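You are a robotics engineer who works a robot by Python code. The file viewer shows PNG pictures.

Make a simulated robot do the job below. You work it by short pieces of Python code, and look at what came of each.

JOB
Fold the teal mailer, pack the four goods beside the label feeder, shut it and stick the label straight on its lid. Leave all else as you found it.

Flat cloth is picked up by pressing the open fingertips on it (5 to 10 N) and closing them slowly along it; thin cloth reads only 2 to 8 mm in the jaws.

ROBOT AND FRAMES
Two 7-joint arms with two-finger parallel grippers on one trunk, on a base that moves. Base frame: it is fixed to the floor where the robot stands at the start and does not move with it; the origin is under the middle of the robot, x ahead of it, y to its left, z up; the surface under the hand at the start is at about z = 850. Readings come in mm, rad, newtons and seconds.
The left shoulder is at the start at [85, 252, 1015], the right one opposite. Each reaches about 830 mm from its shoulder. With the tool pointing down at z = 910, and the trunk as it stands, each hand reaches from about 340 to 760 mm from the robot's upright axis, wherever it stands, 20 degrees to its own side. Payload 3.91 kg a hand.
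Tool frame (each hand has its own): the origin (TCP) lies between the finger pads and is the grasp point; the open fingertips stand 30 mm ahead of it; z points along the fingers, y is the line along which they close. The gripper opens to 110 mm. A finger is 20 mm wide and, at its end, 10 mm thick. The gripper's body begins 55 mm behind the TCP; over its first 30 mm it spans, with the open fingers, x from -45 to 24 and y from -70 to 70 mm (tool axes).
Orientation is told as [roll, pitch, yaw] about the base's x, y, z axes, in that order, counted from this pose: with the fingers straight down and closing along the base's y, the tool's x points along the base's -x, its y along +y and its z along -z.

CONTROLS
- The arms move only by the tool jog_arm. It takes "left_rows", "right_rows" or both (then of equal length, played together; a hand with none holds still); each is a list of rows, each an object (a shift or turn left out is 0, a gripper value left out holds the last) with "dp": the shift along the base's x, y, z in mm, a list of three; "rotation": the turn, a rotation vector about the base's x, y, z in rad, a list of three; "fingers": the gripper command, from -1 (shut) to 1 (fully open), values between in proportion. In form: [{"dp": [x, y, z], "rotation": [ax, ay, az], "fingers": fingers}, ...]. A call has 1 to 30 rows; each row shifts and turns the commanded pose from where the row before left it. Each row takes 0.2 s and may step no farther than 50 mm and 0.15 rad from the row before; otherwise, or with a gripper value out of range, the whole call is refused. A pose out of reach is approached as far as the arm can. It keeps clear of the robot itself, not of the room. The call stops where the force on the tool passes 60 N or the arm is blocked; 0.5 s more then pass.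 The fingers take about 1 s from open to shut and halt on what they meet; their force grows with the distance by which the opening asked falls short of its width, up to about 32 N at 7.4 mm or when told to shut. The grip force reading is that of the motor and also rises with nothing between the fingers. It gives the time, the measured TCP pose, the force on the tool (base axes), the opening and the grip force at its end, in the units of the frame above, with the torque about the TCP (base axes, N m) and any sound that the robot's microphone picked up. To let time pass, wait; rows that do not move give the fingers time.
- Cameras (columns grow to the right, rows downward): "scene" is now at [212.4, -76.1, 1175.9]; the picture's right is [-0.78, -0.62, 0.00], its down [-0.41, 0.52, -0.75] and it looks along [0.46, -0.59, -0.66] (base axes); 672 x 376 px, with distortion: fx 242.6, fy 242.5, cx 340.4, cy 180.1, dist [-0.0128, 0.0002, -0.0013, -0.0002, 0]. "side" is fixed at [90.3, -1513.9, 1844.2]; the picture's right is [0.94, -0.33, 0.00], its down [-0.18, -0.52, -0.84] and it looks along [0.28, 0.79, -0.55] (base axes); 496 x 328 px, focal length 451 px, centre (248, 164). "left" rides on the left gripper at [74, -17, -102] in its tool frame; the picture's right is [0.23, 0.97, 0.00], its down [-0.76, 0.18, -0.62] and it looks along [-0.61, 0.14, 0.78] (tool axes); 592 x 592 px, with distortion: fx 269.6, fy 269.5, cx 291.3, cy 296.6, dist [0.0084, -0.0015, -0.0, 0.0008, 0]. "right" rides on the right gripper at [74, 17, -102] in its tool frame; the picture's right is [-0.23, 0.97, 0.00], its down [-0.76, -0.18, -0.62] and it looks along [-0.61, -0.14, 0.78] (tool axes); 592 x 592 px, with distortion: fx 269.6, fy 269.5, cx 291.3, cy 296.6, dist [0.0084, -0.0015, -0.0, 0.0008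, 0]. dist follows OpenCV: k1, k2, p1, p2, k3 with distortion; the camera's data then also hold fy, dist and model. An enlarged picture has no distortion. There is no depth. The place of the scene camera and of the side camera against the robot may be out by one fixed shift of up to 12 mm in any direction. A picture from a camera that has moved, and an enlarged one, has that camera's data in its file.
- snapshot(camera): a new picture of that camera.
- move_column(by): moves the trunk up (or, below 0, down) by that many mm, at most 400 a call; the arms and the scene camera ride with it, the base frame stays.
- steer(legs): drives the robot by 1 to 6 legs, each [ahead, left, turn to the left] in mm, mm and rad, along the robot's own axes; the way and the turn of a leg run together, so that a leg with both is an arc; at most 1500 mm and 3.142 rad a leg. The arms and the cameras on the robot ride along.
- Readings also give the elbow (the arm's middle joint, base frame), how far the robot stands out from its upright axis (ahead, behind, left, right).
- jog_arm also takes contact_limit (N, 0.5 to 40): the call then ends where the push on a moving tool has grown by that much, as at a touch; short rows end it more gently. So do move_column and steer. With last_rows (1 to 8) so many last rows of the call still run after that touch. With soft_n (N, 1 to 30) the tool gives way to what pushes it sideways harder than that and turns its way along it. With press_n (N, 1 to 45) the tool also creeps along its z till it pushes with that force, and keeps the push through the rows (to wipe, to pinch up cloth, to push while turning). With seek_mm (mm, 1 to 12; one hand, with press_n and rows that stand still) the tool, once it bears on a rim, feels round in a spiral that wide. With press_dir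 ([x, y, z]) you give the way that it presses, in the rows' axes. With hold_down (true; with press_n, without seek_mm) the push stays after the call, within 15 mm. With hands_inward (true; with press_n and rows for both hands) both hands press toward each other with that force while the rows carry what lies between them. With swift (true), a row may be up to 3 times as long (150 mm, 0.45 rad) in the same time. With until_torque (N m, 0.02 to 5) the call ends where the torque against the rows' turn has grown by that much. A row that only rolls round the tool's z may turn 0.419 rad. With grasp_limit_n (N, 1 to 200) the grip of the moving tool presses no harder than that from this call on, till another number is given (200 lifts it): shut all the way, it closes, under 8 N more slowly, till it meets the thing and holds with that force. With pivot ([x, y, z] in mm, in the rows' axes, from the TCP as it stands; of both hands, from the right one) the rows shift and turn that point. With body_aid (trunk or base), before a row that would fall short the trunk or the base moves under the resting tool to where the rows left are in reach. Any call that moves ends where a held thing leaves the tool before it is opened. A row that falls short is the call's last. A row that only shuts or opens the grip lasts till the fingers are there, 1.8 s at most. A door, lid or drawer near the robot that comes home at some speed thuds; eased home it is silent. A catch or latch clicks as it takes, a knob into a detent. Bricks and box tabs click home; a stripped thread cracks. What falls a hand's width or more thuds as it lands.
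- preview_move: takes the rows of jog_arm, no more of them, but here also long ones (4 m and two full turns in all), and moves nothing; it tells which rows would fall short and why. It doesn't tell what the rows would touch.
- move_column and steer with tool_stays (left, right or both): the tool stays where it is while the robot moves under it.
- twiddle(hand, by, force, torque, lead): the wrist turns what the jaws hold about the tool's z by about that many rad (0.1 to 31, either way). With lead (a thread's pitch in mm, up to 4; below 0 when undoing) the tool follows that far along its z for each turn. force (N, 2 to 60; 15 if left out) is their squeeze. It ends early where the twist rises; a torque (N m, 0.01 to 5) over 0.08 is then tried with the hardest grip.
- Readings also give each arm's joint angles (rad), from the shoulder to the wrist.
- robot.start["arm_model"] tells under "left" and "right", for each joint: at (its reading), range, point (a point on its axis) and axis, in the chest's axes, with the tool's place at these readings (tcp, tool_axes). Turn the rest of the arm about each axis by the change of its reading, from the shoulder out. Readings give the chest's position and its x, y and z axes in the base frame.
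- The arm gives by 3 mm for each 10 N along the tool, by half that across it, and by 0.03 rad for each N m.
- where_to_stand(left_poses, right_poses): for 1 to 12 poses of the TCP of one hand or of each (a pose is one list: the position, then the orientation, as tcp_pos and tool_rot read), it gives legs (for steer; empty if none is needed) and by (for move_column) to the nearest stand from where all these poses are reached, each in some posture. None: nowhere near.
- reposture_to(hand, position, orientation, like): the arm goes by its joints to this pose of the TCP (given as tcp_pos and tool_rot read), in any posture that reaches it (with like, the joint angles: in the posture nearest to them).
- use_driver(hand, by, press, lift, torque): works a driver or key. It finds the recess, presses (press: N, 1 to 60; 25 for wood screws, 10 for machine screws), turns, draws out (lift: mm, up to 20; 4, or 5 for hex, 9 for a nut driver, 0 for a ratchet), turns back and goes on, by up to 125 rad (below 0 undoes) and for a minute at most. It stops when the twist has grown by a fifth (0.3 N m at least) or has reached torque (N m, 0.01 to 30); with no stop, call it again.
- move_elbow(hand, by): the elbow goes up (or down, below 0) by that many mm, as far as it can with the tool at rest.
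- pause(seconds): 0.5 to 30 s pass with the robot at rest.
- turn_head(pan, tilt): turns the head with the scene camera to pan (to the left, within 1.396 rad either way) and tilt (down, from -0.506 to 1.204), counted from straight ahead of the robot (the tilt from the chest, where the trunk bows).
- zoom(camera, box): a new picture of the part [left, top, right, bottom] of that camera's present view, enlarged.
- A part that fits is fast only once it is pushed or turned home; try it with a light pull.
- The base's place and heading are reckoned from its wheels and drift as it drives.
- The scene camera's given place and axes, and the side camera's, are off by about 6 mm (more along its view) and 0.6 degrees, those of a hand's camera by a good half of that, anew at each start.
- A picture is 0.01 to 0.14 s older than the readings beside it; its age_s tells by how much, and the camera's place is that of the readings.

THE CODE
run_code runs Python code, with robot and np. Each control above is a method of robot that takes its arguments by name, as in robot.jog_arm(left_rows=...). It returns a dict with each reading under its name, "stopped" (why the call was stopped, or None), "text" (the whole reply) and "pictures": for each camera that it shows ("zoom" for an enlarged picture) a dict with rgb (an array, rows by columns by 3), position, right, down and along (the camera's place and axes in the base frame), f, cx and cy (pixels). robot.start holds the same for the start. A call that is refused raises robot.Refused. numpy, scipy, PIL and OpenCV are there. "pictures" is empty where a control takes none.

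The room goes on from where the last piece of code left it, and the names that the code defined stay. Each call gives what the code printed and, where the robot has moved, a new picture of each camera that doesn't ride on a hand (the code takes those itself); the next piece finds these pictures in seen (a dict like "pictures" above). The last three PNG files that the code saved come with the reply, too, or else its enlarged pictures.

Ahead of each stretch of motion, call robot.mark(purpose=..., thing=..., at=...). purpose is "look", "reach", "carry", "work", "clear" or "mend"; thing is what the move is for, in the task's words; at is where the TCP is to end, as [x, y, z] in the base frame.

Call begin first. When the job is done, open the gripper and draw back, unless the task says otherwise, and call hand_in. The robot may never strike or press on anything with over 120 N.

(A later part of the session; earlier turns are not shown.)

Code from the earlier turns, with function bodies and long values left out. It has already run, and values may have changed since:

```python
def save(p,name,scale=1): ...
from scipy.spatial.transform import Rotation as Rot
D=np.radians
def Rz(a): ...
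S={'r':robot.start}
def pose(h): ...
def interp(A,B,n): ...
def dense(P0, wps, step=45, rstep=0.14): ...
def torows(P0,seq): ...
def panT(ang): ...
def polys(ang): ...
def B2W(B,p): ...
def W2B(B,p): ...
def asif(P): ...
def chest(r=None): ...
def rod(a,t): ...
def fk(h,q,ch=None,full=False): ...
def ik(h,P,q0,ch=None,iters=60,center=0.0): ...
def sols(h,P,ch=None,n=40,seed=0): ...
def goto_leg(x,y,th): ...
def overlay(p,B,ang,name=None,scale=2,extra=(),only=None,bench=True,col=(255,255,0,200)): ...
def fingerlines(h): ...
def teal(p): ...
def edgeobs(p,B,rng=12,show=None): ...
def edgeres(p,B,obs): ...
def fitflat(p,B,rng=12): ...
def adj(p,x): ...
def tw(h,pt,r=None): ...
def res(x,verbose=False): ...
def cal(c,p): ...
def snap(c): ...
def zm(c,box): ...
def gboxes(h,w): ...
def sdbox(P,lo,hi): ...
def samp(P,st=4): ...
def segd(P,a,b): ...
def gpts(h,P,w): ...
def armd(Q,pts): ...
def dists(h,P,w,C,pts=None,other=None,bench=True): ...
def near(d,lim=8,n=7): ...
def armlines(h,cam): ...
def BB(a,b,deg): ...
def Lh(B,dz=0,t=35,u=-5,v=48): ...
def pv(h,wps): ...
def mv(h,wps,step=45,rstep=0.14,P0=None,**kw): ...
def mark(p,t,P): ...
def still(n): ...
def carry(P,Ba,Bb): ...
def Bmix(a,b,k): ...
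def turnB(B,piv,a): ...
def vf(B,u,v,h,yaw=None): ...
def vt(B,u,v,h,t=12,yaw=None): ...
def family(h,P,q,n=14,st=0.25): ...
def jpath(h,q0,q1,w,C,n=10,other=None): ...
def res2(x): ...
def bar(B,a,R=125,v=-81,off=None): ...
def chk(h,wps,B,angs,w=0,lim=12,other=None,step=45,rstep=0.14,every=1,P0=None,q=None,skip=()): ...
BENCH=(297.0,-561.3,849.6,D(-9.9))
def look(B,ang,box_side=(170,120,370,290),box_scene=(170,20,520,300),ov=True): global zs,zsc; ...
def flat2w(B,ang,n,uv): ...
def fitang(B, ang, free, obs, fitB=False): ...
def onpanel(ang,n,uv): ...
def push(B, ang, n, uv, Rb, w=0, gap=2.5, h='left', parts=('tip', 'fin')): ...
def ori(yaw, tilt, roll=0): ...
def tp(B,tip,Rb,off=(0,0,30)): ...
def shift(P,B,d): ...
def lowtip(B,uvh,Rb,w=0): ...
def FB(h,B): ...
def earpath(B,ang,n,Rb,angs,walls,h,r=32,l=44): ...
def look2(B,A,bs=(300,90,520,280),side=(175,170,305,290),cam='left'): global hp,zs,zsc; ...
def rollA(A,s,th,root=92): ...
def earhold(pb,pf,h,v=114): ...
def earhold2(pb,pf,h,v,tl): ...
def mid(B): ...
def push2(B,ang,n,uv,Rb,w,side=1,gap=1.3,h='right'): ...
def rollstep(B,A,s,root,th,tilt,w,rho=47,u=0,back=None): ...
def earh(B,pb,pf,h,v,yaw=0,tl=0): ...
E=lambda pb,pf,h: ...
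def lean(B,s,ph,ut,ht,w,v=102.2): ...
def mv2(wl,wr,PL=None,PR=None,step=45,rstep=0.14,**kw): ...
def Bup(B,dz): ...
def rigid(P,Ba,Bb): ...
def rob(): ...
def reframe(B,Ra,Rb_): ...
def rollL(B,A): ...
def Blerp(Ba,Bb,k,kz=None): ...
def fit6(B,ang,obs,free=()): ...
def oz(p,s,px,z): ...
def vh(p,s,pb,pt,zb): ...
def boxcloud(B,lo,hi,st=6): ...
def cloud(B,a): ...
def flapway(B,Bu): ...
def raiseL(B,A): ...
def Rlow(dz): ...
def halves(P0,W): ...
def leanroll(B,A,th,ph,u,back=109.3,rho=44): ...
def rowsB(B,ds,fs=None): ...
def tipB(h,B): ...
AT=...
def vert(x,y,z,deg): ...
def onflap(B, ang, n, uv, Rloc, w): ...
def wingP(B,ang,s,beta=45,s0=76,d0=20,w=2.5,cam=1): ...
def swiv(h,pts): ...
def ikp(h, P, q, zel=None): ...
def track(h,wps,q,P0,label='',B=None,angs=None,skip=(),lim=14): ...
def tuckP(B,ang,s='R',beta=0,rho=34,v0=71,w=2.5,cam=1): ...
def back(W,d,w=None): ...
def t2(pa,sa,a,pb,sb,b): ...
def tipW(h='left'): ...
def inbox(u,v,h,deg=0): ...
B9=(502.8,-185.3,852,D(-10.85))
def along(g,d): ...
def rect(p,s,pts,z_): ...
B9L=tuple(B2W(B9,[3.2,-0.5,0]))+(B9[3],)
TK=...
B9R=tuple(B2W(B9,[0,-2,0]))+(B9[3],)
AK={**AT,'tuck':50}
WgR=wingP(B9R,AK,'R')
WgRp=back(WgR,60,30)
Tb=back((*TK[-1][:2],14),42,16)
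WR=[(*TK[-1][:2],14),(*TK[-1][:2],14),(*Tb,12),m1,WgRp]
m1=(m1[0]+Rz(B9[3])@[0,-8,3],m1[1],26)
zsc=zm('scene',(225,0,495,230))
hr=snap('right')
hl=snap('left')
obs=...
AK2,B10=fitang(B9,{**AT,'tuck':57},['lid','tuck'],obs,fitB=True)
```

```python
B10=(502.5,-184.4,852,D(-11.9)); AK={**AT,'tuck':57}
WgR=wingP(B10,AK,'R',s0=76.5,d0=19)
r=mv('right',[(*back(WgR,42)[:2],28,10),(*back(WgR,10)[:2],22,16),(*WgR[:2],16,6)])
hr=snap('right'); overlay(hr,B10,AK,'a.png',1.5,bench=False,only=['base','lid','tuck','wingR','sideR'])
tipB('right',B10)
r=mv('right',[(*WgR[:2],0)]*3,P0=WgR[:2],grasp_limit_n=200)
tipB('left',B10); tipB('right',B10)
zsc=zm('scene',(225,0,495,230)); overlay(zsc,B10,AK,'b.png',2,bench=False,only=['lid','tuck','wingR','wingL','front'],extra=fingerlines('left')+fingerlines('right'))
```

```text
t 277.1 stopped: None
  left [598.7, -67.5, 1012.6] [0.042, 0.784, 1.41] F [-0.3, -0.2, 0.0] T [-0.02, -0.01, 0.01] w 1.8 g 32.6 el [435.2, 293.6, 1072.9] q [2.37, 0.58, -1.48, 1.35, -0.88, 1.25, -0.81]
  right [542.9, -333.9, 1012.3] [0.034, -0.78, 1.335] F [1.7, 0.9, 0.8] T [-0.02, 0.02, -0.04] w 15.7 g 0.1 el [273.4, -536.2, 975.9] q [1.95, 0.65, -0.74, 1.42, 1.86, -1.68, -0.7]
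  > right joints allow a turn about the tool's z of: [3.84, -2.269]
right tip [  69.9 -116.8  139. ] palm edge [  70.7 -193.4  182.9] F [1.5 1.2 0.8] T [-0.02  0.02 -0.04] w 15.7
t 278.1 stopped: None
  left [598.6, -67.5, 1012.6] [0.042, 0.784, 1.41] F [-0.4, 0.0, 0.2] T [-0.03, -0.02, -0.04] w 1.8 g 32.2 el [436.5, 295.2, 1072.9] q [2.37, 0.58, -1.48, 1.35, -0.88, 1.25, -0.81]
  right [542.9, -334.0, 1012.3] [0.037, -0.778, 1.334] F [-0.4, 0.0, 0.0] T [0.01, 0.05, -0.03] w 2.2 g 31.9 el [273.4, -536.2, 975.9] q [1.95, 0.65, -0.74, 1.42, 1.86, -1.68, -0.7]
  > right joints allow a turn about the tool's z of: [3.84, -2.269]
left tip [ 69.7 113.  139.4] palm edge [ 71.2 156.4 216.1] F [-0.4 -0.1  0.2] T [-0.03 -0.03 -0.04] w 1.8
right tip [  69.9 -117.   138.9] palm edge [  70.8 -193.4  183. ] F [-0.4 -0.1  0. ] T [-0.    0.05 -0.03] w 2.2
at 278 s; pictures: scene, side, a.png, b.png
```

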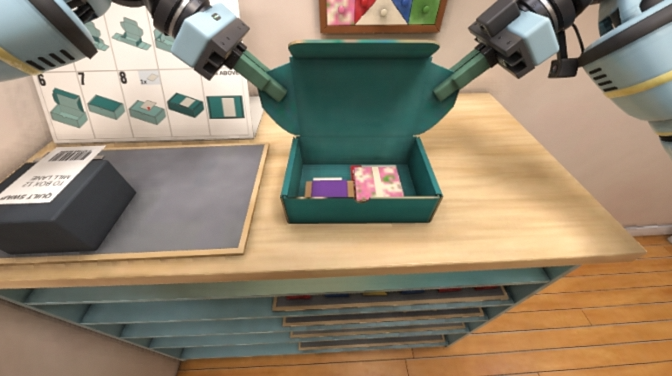

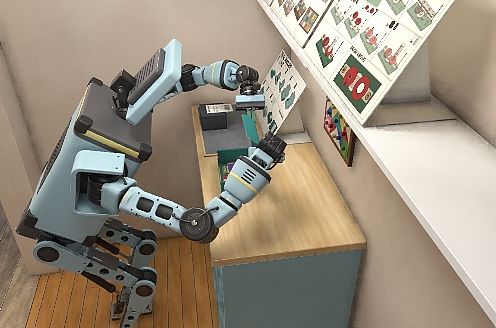

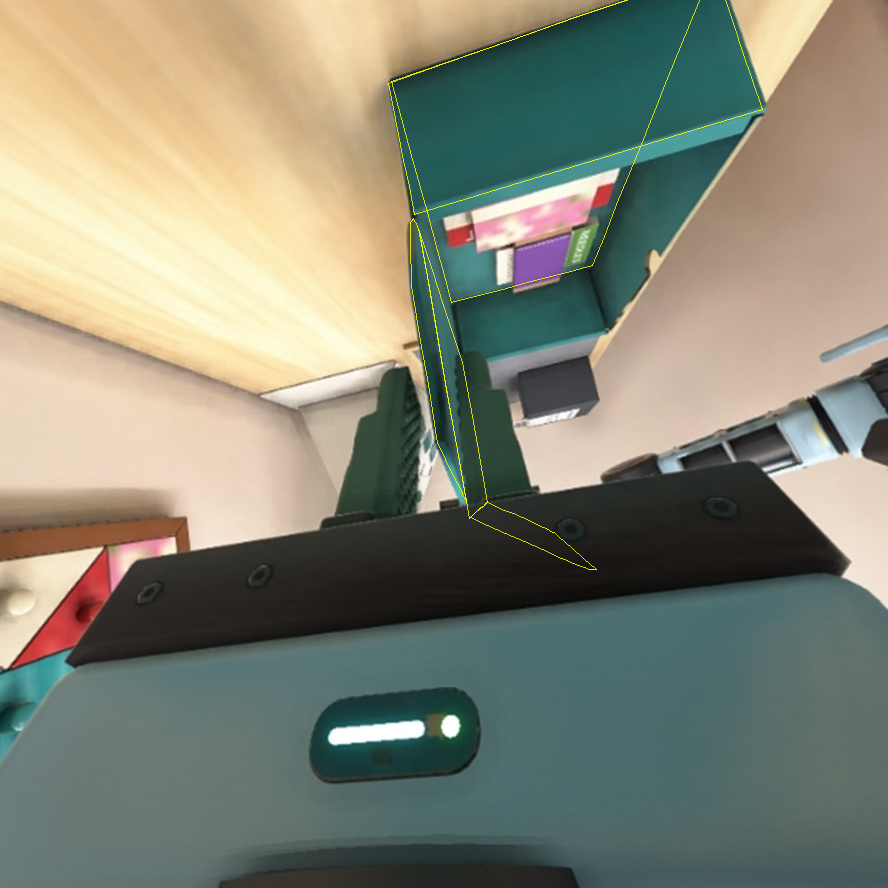

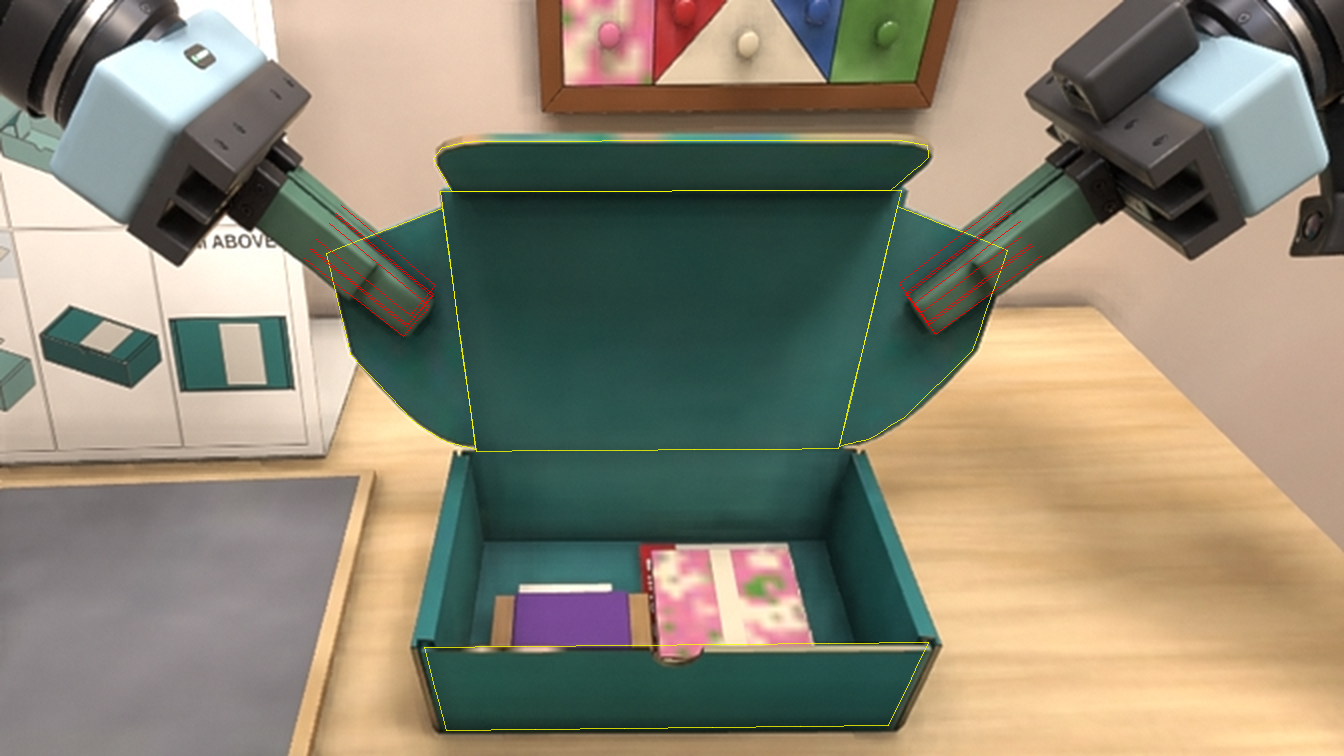

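```python
B11=tuple(B2W(B10,[0.8,-0.6,0]))+(B10[3],)
def panW(B,ang,n):
    T=panT(ang)[n]; return B2W(mid(B),T[:3,3]),Rz(B[3])@T[:3,:3]
def attach(P,B,ang,n):
    t,R=panW(B,ang,n); return R.T@(P[0]-t),R.T@P[1]
def place(Pl,B,ang,n):
    t,R=panW(B,ang,n); return t+R@Pl[0],R@Pl[1]
aL=attach(pose('left'),B11,AK,'wingL'); aR=attach(pose('right'),B11,AK,'wingR')
def state(g,l,du=0,dz=0): 
    B=tuple(B2W(B11,[du,0,dz]))+(B11[3],); an={**AK,'wingL':g,'wingR':g,'lid':l}
    return B,an,(*place(aL,B,an,'wingL'),2.5),(*place(aR,B,an,'wingR'),2.5)
SS=[state(*x) for x in[(32,0),(64,0),(96,0),(96,14,18),(96,28,38),(96,42,58)]]
for h,i in(('left',2),('right',3)):
    track(h,[s[i] for s in SS],np.array(S['r'][h+'_joint angles']),pose(h),h,[s[0] for s in SS],[s[1] for s in SS],('/wing'+h[0].upper(),'tip+/lid','tip-/lid'),lim=25)
for s in SS[2:]: print(near({k:v for k,v in dists('left',s[2][:2],2.5,{},None,('right',s[3][:2],2.5),False).items()},70,3), W2B(s[0],s[2][0]+s[2][1]@[0,0,30]).round(0))
PL0,PR0=pose('left'),pose('right')
print(robot.preview_move(left_rows=torows(PL0,[s[2][:2] for s in SS]),right_rows=torows(PR0,[s[3][:2] for s in SS]))['text'])
```

```text
left 0 q [2.6, 0.7, -1.7, 1.8, -1.2, 0.9, 0.0] sw 99 el [-47. 902. 271.]  
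left 1 q [2.8, 0.6, -1.9, 2.0, -1.7, 0.9, 1.1] sw 114 el [-56. 862. 338.]  
left 2 q [2.9, 0.3, -2.0, 1.9, -1.7, 1.3, 1.7] sw 127 el [-46. 771. 375.]  body/tuck:7 fin+/tuck:24
left 3 q [2.9, 0.2, -2.0, 2.0, -2.0, 1.3, 2.0] sw 132 el [-49. 762. 381.]  body/tuck:8 fin+/tuck:24
left 4 q [2.9, 0.2, -2.1, 2.1, -2.3, 1.4, 2.3] sw 136 el [-38. 739. 372.]  body/tuck:8 fin+/tuck:24
left 5 q [2.8, 0.1, -2.3, 2.1, -2.6, 1.6, 2.5] sw 140 el [-19. 705. 348.]  body/tuck:8 fin+/tuck:25
right 0 q [1.9, 0.8, -0.8, 1.8, 1.6, -1.4, -0.0] sw 59 el [-61. -23. 122.]  
right 1 q [2.0, 0.8, -0.9, 2.1, 1.2, -1.6, 0.7] sw 65 el [-46.  -9. 141.]  
right 2 q [2.1, 0.5, -1.1, 2.1, 0.9, -2.0, 1.3] sw 72 el [ -1.  58. 166.]  body/tuck:10 box/tuck:14
right 3 q [2.1, 0.6, -1.2, 2.2, 0.7, -1.9, 1.4] sw 76 el [ -9.  43. 152.]  body/tuck:10 box/tuck:14
right 4 q [2.0, 0.6, -1.3, 2.3, 0.3, -1.8, 1.5] sw 80 el [-17.  32. 133.]  body/tuck:10 box/tuck:15
right 5 q [2.0, 0.7, -1.5, 2.3, -0.1, -1.8, 1.6] sw 83 el [-24.  26. 110.]  body/tuck:11 box/tuck:15
body/o_body:42 wrist/o_neck:57 neck/o_body:59 [ 51.  94. 140.]
body/o_body:42 wrist/o_neck:57 neck/o_body:59 [ 33.  94. 134.]
body/o_body:42 wrist/o_neck:57 neck/o_body:59 [ 16.  94. 123.]
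body/o_body:42 wrist/o_neck:57 neck/o_body:59 [  3.  94. 109.]
every row is in reach
at 278 s; pictures: scene, side
```

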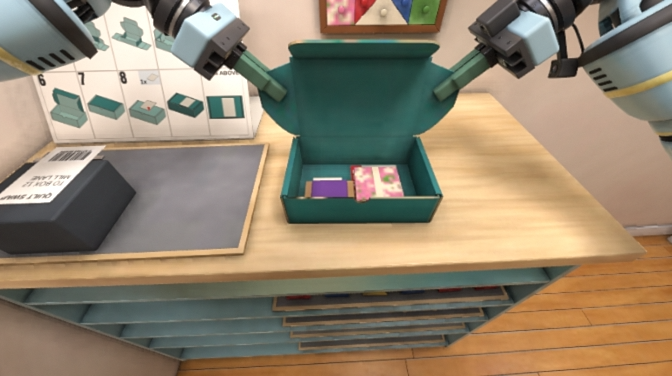

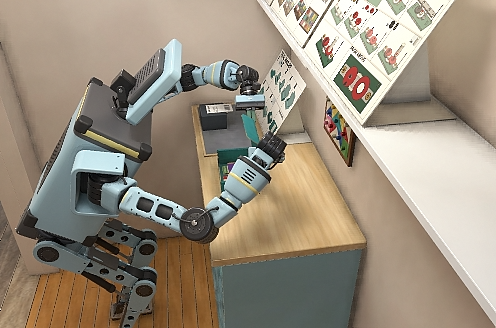

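```python
gs=[2,6,11,17,23,29,35,41,47,53,59,65,71,77,83,88,92,95]
SS=[state(g,0) for g in gs]
mark('work','wings of the lid',SS[-1][2])
r=mv2([s[2][:2] for s in SS[:9]],[s[3][:2] for s in SS[:9]],PL=PL0,PR=PR0)
tipB('left',B11); tipB('right',B11)
if r['stopped'] is None and max(np.linalg.norm(FB(h,B11)) for h in('left','right'))<14:
    r=mv2([s[2][:2] for s in SS[9:]],[s[3][:2] for s in SS[9:]],PL=SS[8][2][:2],PR=SS[8][3][:2])
    tipB('left',B11); tipB('right',B11)
    for h,i in(('left',2),('right',3)): print(h,'err',(Rz(-B11[3])@(pose(h)[0]-SS[-1][i][0])).round(1),np.degrees(Rz(-B11[3])@Rot.from_matrix(pose(h)[1]@SS[-1][i][1].T).as_rotvec()).round(1))
hr=snap('right'); overlay(hr,B11,SS[-1][1],'a.png',1.5,bench=False,only=['base','lid','tuck','wingR','sideR','inR','wingL'])
hl=snap('left'); overlay(hl,B11,SS[-1][1],'c.png',1.5,bench=False,only=['base','lid','tuck','wingL','sideL','inL'])
zsc=zm('scene',(225,0,495,230)); overlay(zsc,B11,SS[-1][1],'b.png',2,bench=False,only=['lid','tuck','wingR','wingL','front'])
```

```text
t 280.4 stopped: None
  left [570.7, -72.1, 1012.9] [0.019, 0.773, 2.219] F [0.0, 0.9, -0.2] T [0.1, 0.03, -0.13] w 1.9 g 31.7 el [399.0, 327.4, 1137.3] q [2.67, 0.68, -1.76, 1.89, -1.54, 0.87, 0.56]
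  right [515.9, -313.0, 1013.0] [0.027, -0.768, 0.522] F [0.5, 0.7, -0.2] T [-0.01, -0.03, 0.08] w 2.2 g 31.8 el [234.1, -576.2, 979.6] q [1.96, 0.82, -0.83, 1.98, 1.39, -1.43, 0.35]
  > left joints allow a turn about the tool's z of: [3.491, -2.443]
  > right joints allow a turn about the tool's z of: [2.793, -3.316]
left tip [ 58.2 110.4 139.4] palm edge [ 27.2 139.5 216.7] F [-0.2  0.9 -0.2] T [ 0.09  0.05 -0.13] w 1.9
right tip [  53.8 -108.   139.4] palm edge [  -1.2 -160.3  184.2] F [ 0.3  0.8 -0.2] T [-0.   -0.03  0.08] w 2.2
t 282.5 stopped: None
  left [552.7, -99.2, 1013.6] [-0.002, 0.768, 3.047] F [0.9, 3.2, -0.4] T [0.03, -0.24, 0.05] w 2.0 g 31.4 el [422.9, 224.0, 1158.1] q [2.66, 0.34, -1.69, 1.87, -1.89, 1.51, 1.62]
  right [510.4, -280.8, 1013.0] [0.0, -0.76, -0.301] F [-0.3, -3.2, 2.7] T [-0.03, 0.08, -0.08] w 2.2 g 32.2 el [298.4, -515.4, 1039.1] q [2.22, 0.58, -1.16, 2.06, 1.0, -1.89, 1.38]
  > left joints allow a turn about the tool's z of: [4.538, -1.571]
  > right joints allow a turn about the tool's z of: [1.745, -4.538]
left tip [ 51.5  96.7 140. ] palm edge [  9.6  91.8 217.5] F [ 0.2  3.3 -0.4] T [ 0.08 -0.23  0.05] w 2.0
right tip [ 47.4 -94.  139.3] palm edge [-27.9 -87.  184.7] F [ 0.4 -3.2  2.7] T [-0.05  0.07 -0.08] w 2.2
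left err [-0.   2.3 -0. ] [ 0.2 -0.5  0.6]
right err [-1.3  0.1 -0.4] [ 0.1 -0.4 -0.2]
at 282 s; pictures: scene, side, a.png, c.png, b.png
```

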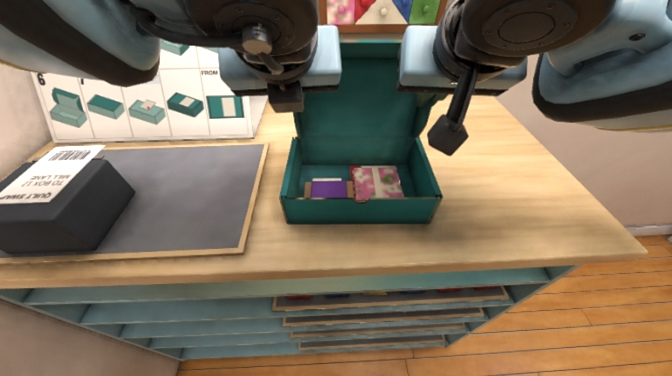

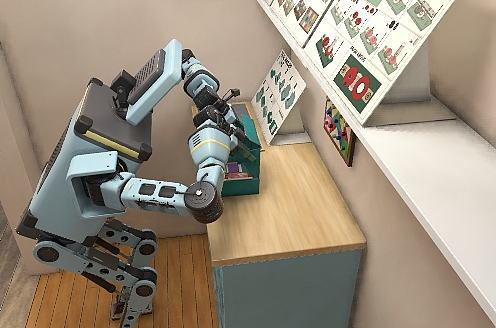

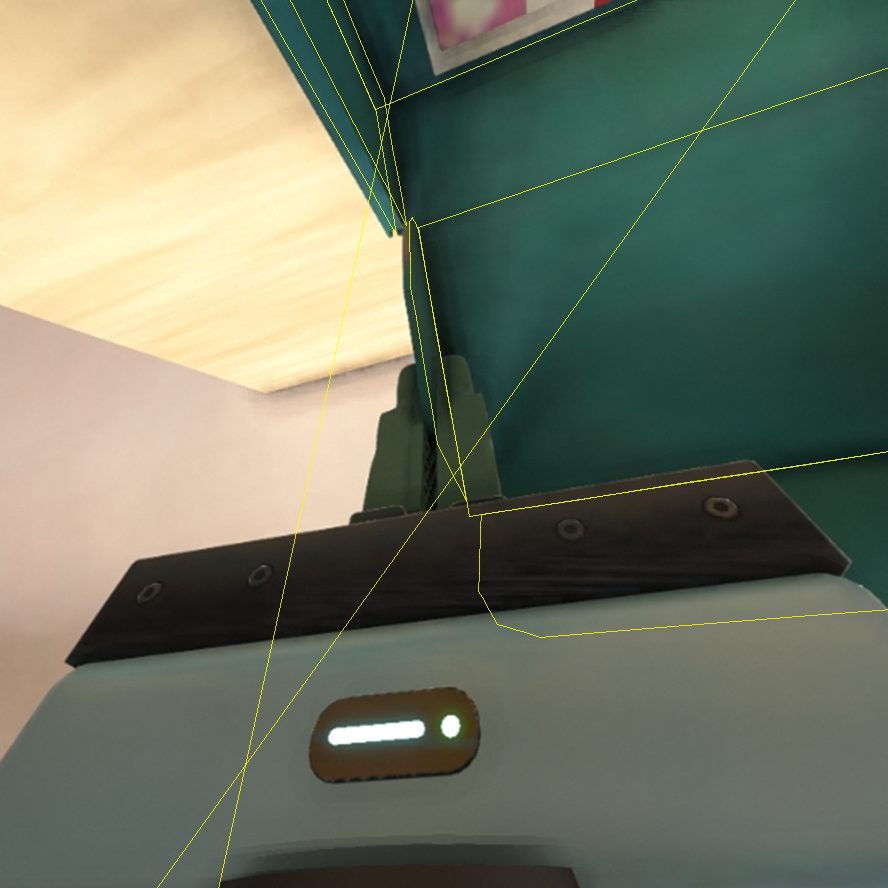

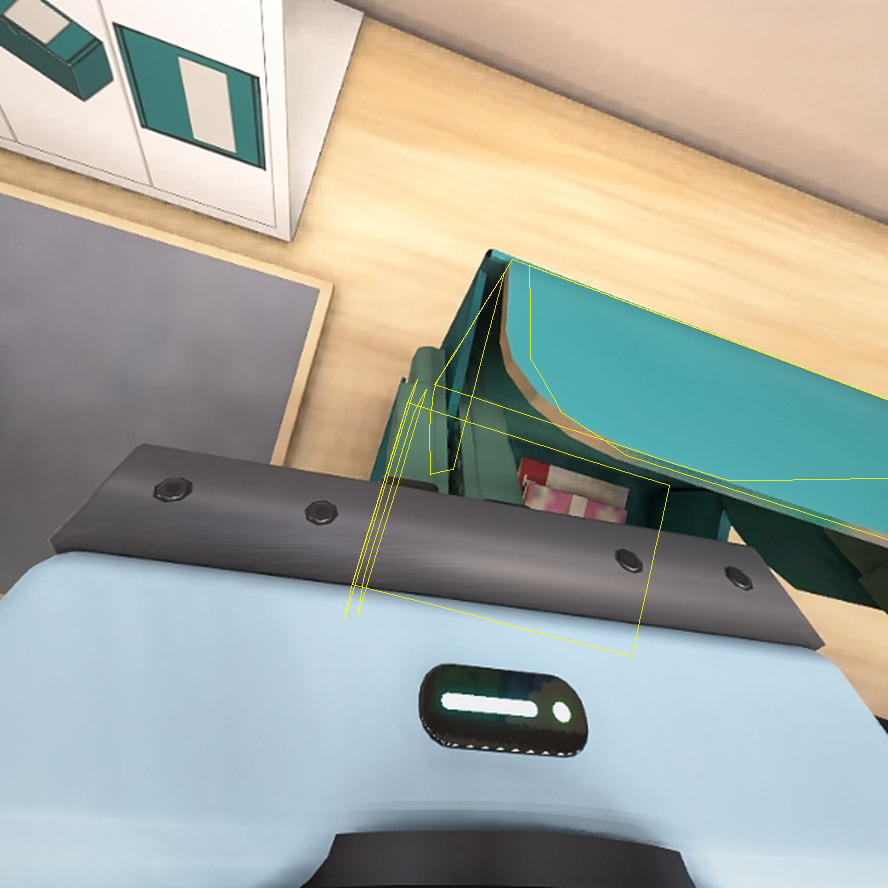

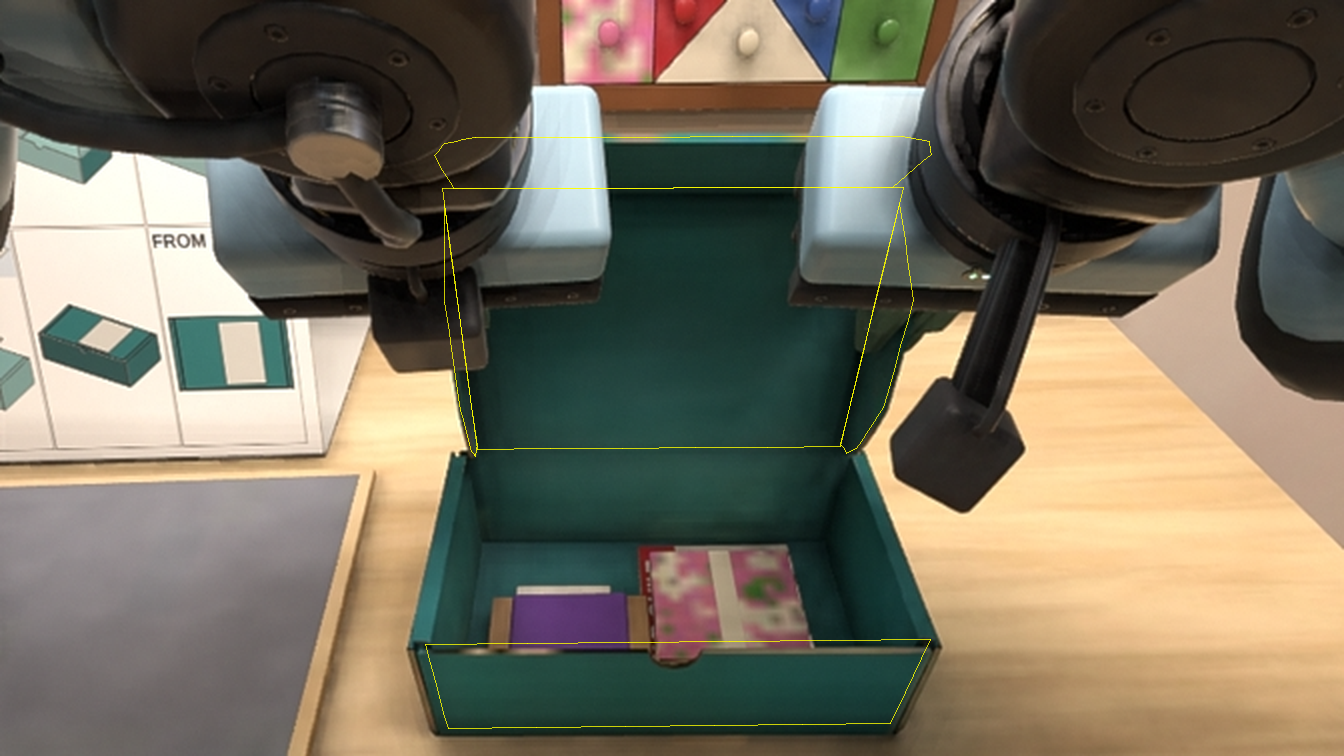

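```python
z1=zm('scene',(268,112,328,157)); save(z1,'a.png',1.6)
z2=zm('scene',(388,112,448,157)); save(z2,'b.png',1.6)
z3=zm('right',(215,105,325,215)); save(z3,'c.png',1.4)
```

```text
at 282 s; pictures: a.png, b.png, c.png
```

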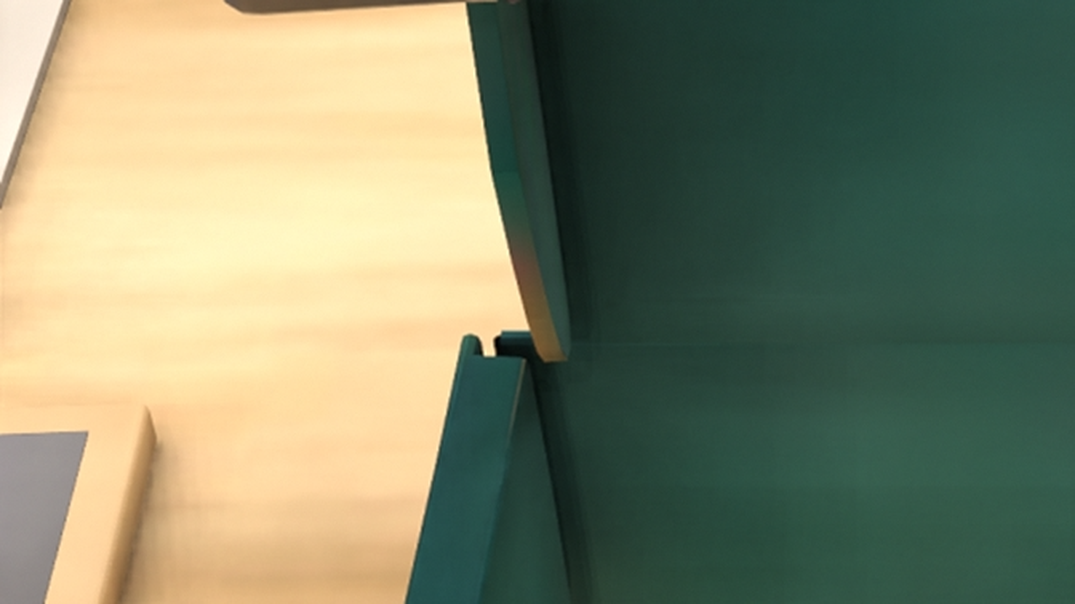

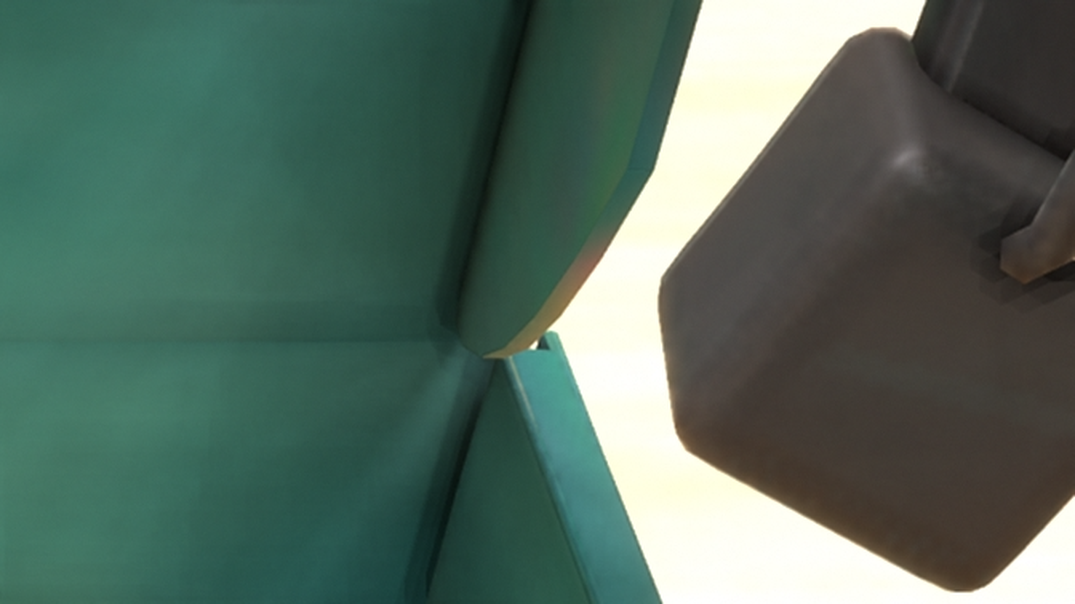

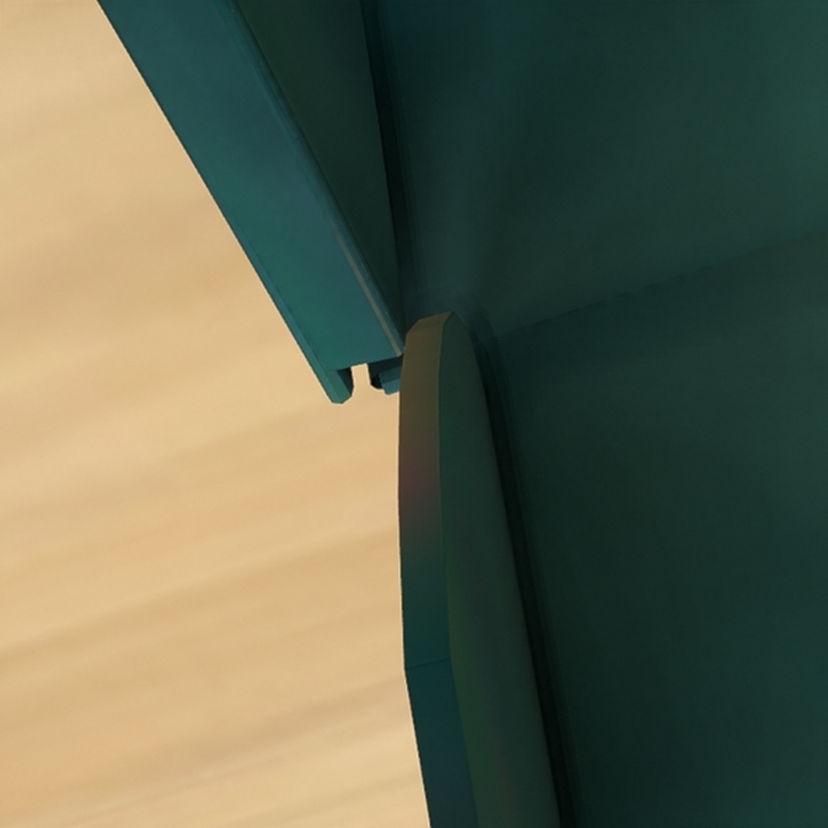

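```python
ls=[1,3,6,9,12,15,18,21,24,28,32,36,39,42,43]
S2=[state(95,l,58*l/43,0.4*min(1,l/10)) for l in ls]
mark('work','lid of the mailer',S2[-1][2])
r=mv2([s[2][:2] for s in S2[:9]],[s[3][:2] for s in S2[:9]],PL=SS[-1][2][:2],PR=SS[-1][3][:2])
tipB('left',S2[8][0]); tipB('right',S2[8][0])
z3=snap('right'); overlay(z3,S2[8][0],S2[8][1],'a.png',1.5,bench=False,only=['base','lid','wingR','sideR','inR'])
zs=zm('side',(200,105,290,205)); overlay(zs,S2[8][0],S2[8][1],'b.png',2,bench=False,only=['lid','wingR','sideR','tuck'])
```

```text
t 284.6 stopped: None
  left [548.1, -98.4, 991.1] [0.119, 1.178, -3.135] F [1.8, 3.8, -0.2] T [-0.06, 0.04, 0.07] w 2.0 g 32.4 el [429.8, 215.1, 1150.2] q [2.64, 0.32, -1.85, 2.11, -2.4, 1.59, 1.97]
  right [505.2, -278.5, 989.6] [0.092, -1.174, -0.383] F [-1.5, -3.7, 2.6] T [0.03, 0.05, -0.07] w 2.2 g 31.9 el [284.0, -532.2, 1025.9] q [2.21, 0.65, -1.43, 2.31, 0.51, -1.79, 1.59]
  > left joints allow a turn about the tool's z of: [5.236, -1.571]
  > right joints allow a turn about the tool's z of: [2.793, -5.061]
left tip [ 21.4  96.5 127.3] palm edge [-48.2  91.7 181.3] F [ 1.   4.1 -0.2] T [-0.07  0.03  0.07] w 2.0
right tip [ 16.5 -93.  125.7] palm edge [-70.7 -85.5 136.7] F [-0.7 -3.9  2.6] T [ 0.02  0.06 -0.07] w 2.2
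at 285 s; pictures: scene, side, a.png, b.png
```

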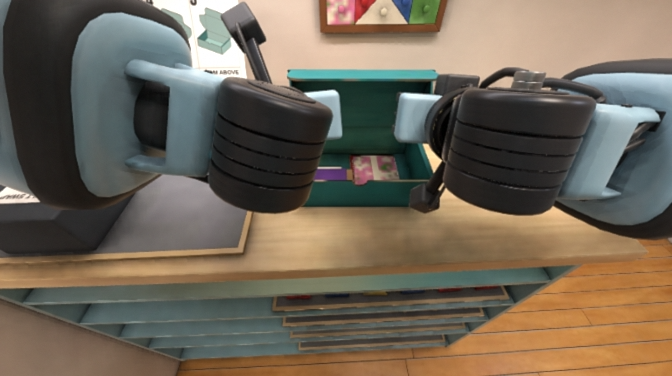

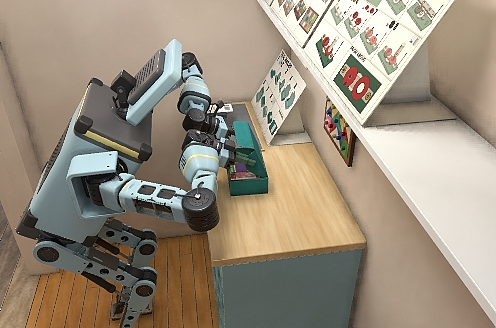

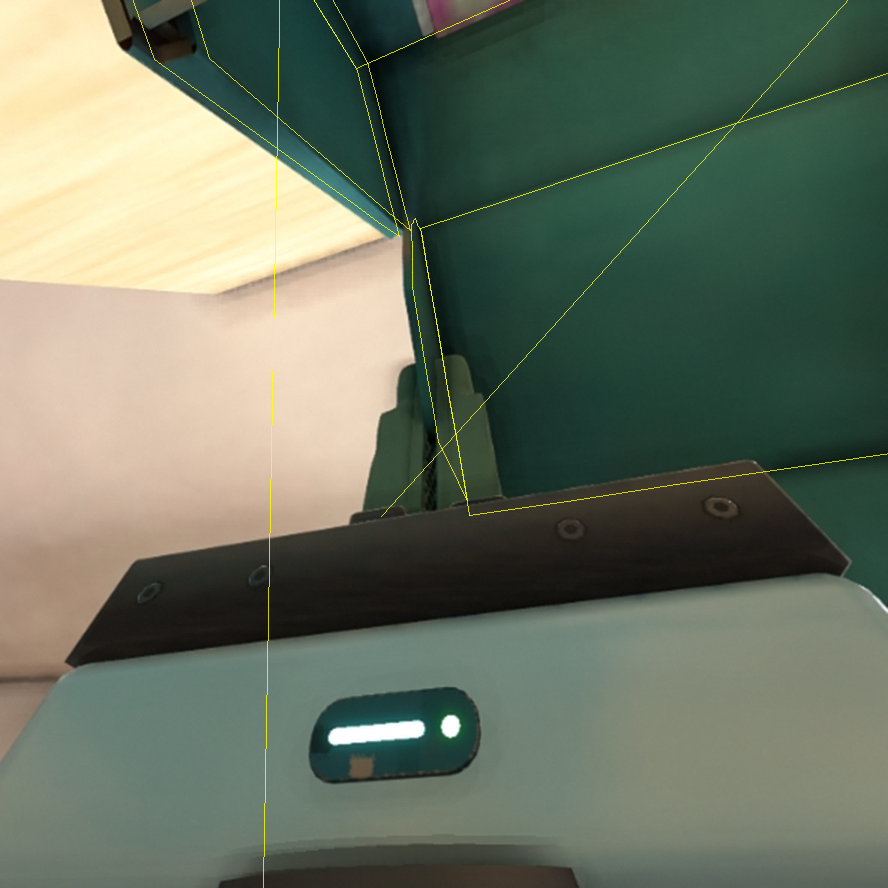

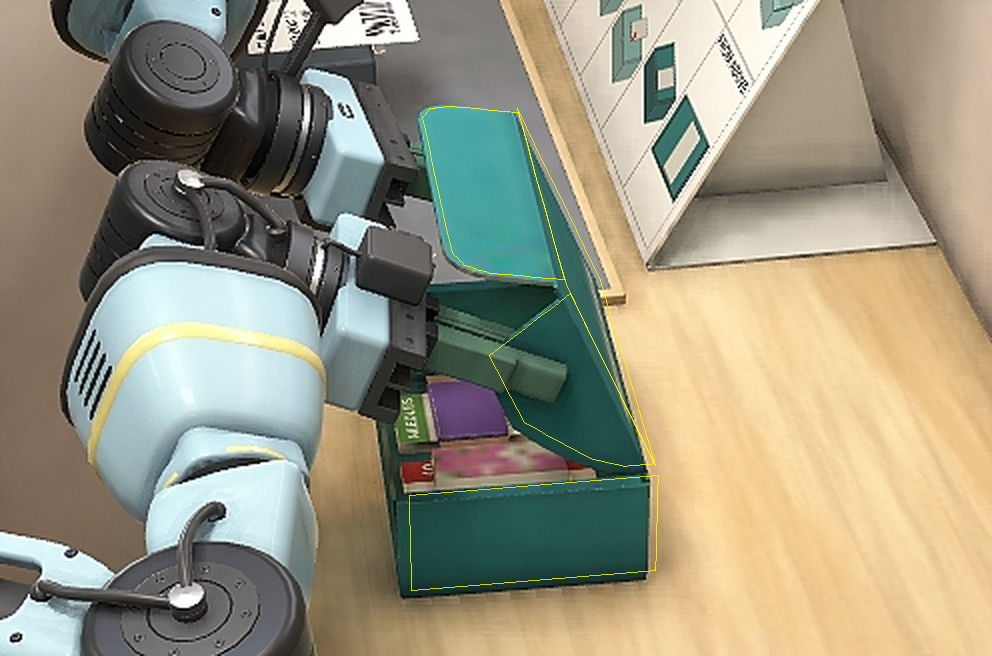

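```python
print(near(dists('right',S2[-1][3][:2],2.5,cloud(S2[-1][0],S2[-1][1])),30,10))
r=mv2([s[2][:2] for s in S2[9:]],[s[3][:2] for s in S2[9:]],PL=S2[8][2][:2],PR=S2[8][3][:2])
B12,A12=S2[-1][:2]
tipB('left',B12); tipB('right',B12)
hr=snap('right'); save(hr,'a.png',1.5)
zs=zm('side',(200,105,290,205)); overlay(zs,B12,A12,'b.png',2,bench=False,only=['lid','wingR','sideR','tuck'])
zsc=zm('scene',(240,40,480,220)); overlay(zsc,B12,A12,'c.png',2,bench=False,only=['lid','tuck','front'])
```

```text
tip+/wingR:1 fin+/wingR:1 fin-/wingR:1 tip-/wingR:1 body/tuck:12 tip+/lid:13 tip-/lid:14 box/tuck:16 cam/bench:25 fin+/tuck:27
t 286.2 stopped: None
  left [551.7, -99.0, 962.6] [0.906, 1.477, -2.364] F [0.3, 3.1, -0.2] T [-0.01, 0.04, 0.07] w 2.0 g 31.7 el [440.2, 182.8, 1121.0] q [2.57, 0.23, -2.06, 2.14, -2.83, 1.77, 2.19]
  right [511.7, -280.8, 962.7] [0.786, -1.483, -1.063] F [-1.7, -3.3, 3.4] T [0.04, -0.05, -0.11] w 2.2 g 32.1 el [281.2, -536.6, 988.9] q [2.13, 0.66, -1.66, 2.34, -0.04, -1.78, 1.7]
  > left joints allow a turn about the tool's z of: [5.585, -0.873]
  > right joints allow a turn about the tool's z of: [2.793, -5.585]
left tip [  1.6  96.6 108.5] palm edge [-81.8  91.9 136.8] F [-0.3  3.1 -0.2] T [-0.02  0.04  0.07] w 2.0
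right tip [ -0.  -93.8 108.4] palm edge [-86.  -86.6  90.3] F [-1.  -3.6  3.4] T [ 0.05 -0.04 -0.11] w 2.2
at 286 s; pictures: scene, side, a.png, b.png, c.png
```

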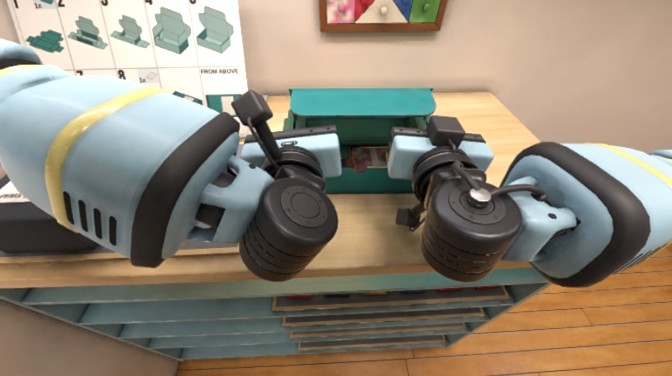

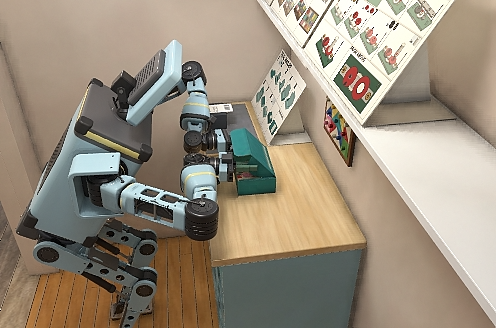

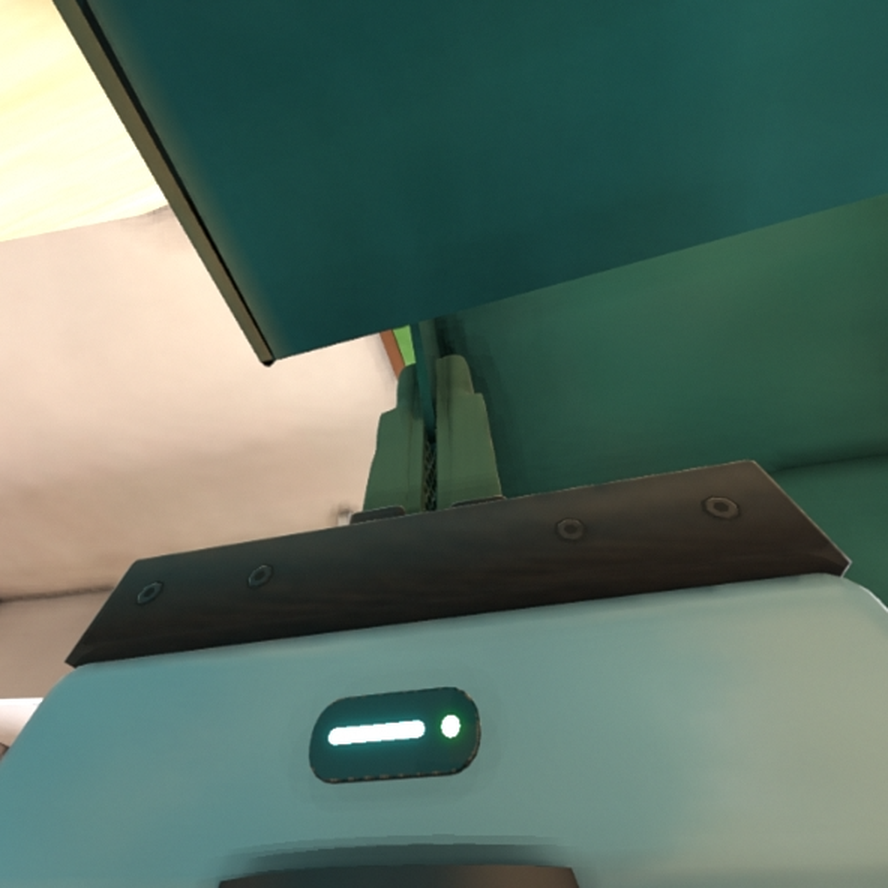

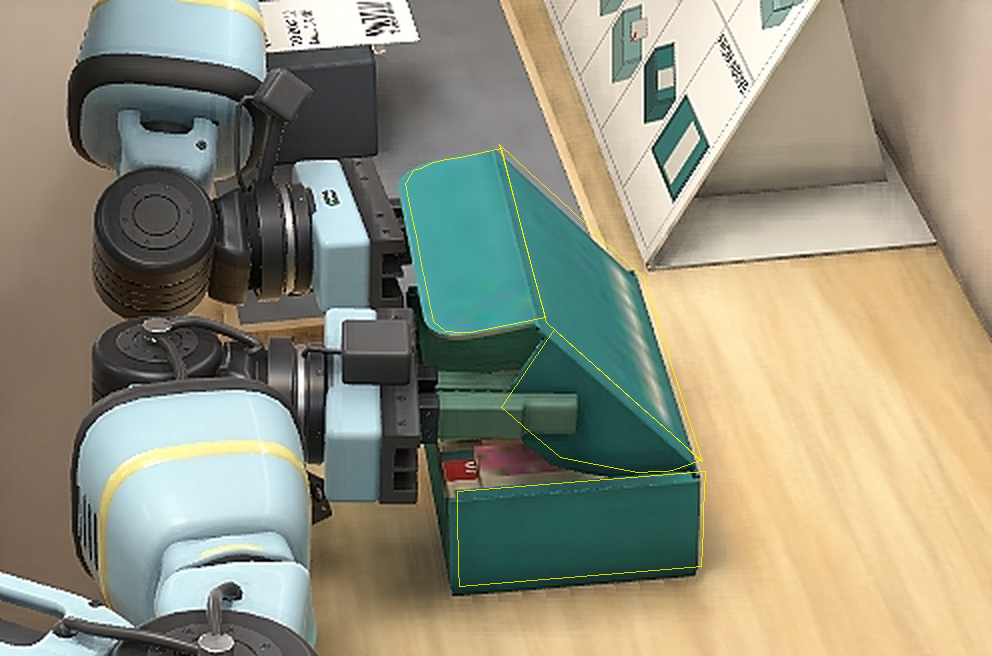

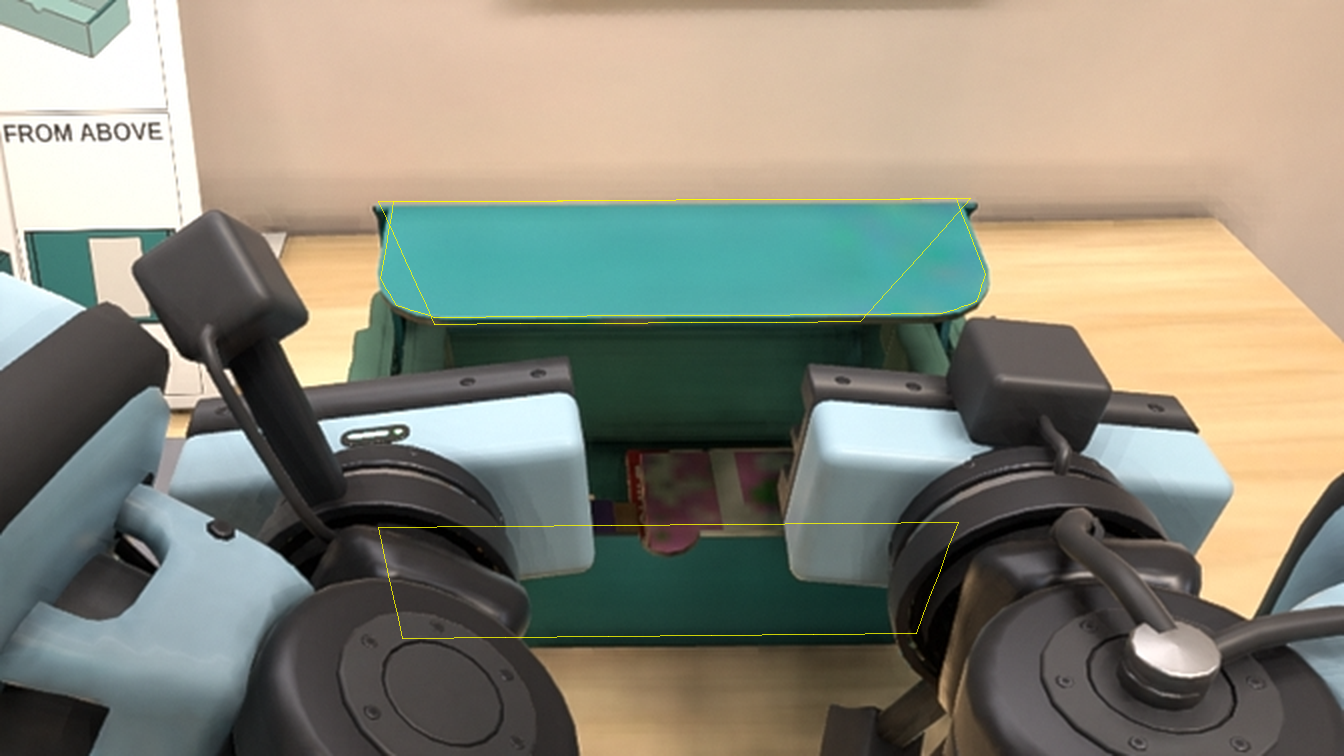

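```python
B13=tuple(B2W(B12,[-3,-0.5,-0.4]))+(B12[3],); A13={**A12,'wingL':91,'wingR':91}
def lidP(B,lid,s=58,v=0,w=60,lean_=0,gap=0):
    an={**A13,'lid':lid}; p,nrm=onpanel(an,'lid',(128.2+s,v)); Rb=ori(0,lean_,0)
    # rounded fingertip: corner circles of radius 2.5
    cs=np.array([[x,0,27.5] for x in(-7.5,7.5)])@Rb.T; k=cs@nrm; wt=np.exp((k-k.max())/0.3); c=(cs*wt[:,None]).sum(0)/wt.sum(); c=c+nrm*(k.max()-c@nrm+2.5)
    return B2W(mid(B),p-(1.25+gap)*nrm-c),Rz(B[3])@Rb,w
print(onpanel(A13,'lid',(186,0)))
PRc=S2[-1][3]; tipR=W2B(B13,pose('right')[0]+pose('right')[1]@[0,0,30]); print(tipR)
WR=[(*PRc[:2],16),(*PRc[:2],16),(*tp(B13,(-22,-93,108),ori(5,78,0)),16,14),(*tp(B13,(-54,-92,108),ori(5,62,0)),18),(*tp(B13,(-66,-122,132),ori(5,44,0)),22),(*tp(B13,(-36,-124,178),ori(4,26,0)),34),(*tp(B13,(14,-70,170),ori(2,10,0)),56),(*tp(B13,(34,-10,136),ori(0,2,0)),60)]
oth=('left',pose('left'),2)
chk('right',WR[2:]+[lidP(B13,43)],B13,A13,w=16,lim=20,every=2,other=oth,P0=PRc[:2])
print(len(dense(PRc,WR))); print(pv('right',WR[2:]+[lidP(B13,43),lidP(B13,92)]))
```

```text
(array([ 28.70215004,   0.        , 106.14864593]), array([-0.74895572,  0.        , -0.66262005]))
[  2.95478015 -93.34706647 108.8410702 ]
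2 [-22. -93. 108.] q [2.2, 0.8, -1.6, 2.5, 0.2, -1.6, 1.6]  tip-/wingR:6 tip+/wingR:8 fin-/wingR:10 fin+/wingR:11 fin+/tuck:20
4 [-54. -92. 108.] q [2.3, 0.8, -1.5, 2.5, 0.7, -1.7, 1.6]  tip-/wingR:14 fin+/tuck:18 tip+/wingR:18
6 [ -62. -112.  124.] q [2.3, 0.8, -1.3, 2.4, 1.0, -1.7, 1.4]  fin+/tuck:8 tip+/tuck:10
7 [ -66. -122.  132.] q [2.4, 0.8, -1.3, 2.3, 1.2, -1.7, 1.4]  tip+/tuck:15 fin+/tuck:16
8 [ -56. -123.  147.] q [2.4, 0.8, -1.3, 2.2, 1.3, -1.7, 1.3]  tip+/tuck:4 fin+/tuck:17
10 [ -36. -124.  178.] q [2.5, 0.7, -1.3, 1.9, 1.5, -1.8, 1.1]  
12 [ -3. -88. 172.] q [2.5, 0.5, -1.3, 1.6, 1.6, -1.8, 1.1]  tip+/tuck:12 tip+/lid:12
13 [ 14. -70. 170.] q [2.5, 0.4, -1.3, 1.4, 1.6, -1.9, 1.0]  
14 [ 24. -40. 153.] q [2.5, 0.3, -1.3, 1.2, 1.6, -1.9, 1.0]  tip+/lid:19 tip-/lid:20
15 [ 34. -10. 136.] q [2.4, 0.2, -1.4, 1.0, 1.6, -1.9, 0.9]  tip-/lid:16 tip+/lid:16
16 [ 39.   0. 105.] q [2.4, 0.1, -1.4, 1.0, 1.6, -1.9, 0.9]  tip+/lid:0 tip-/lid:0 fin+/lid:15 fin-/lid:15
17
every row is in reach
at 286 s; pictures: scene, side
```

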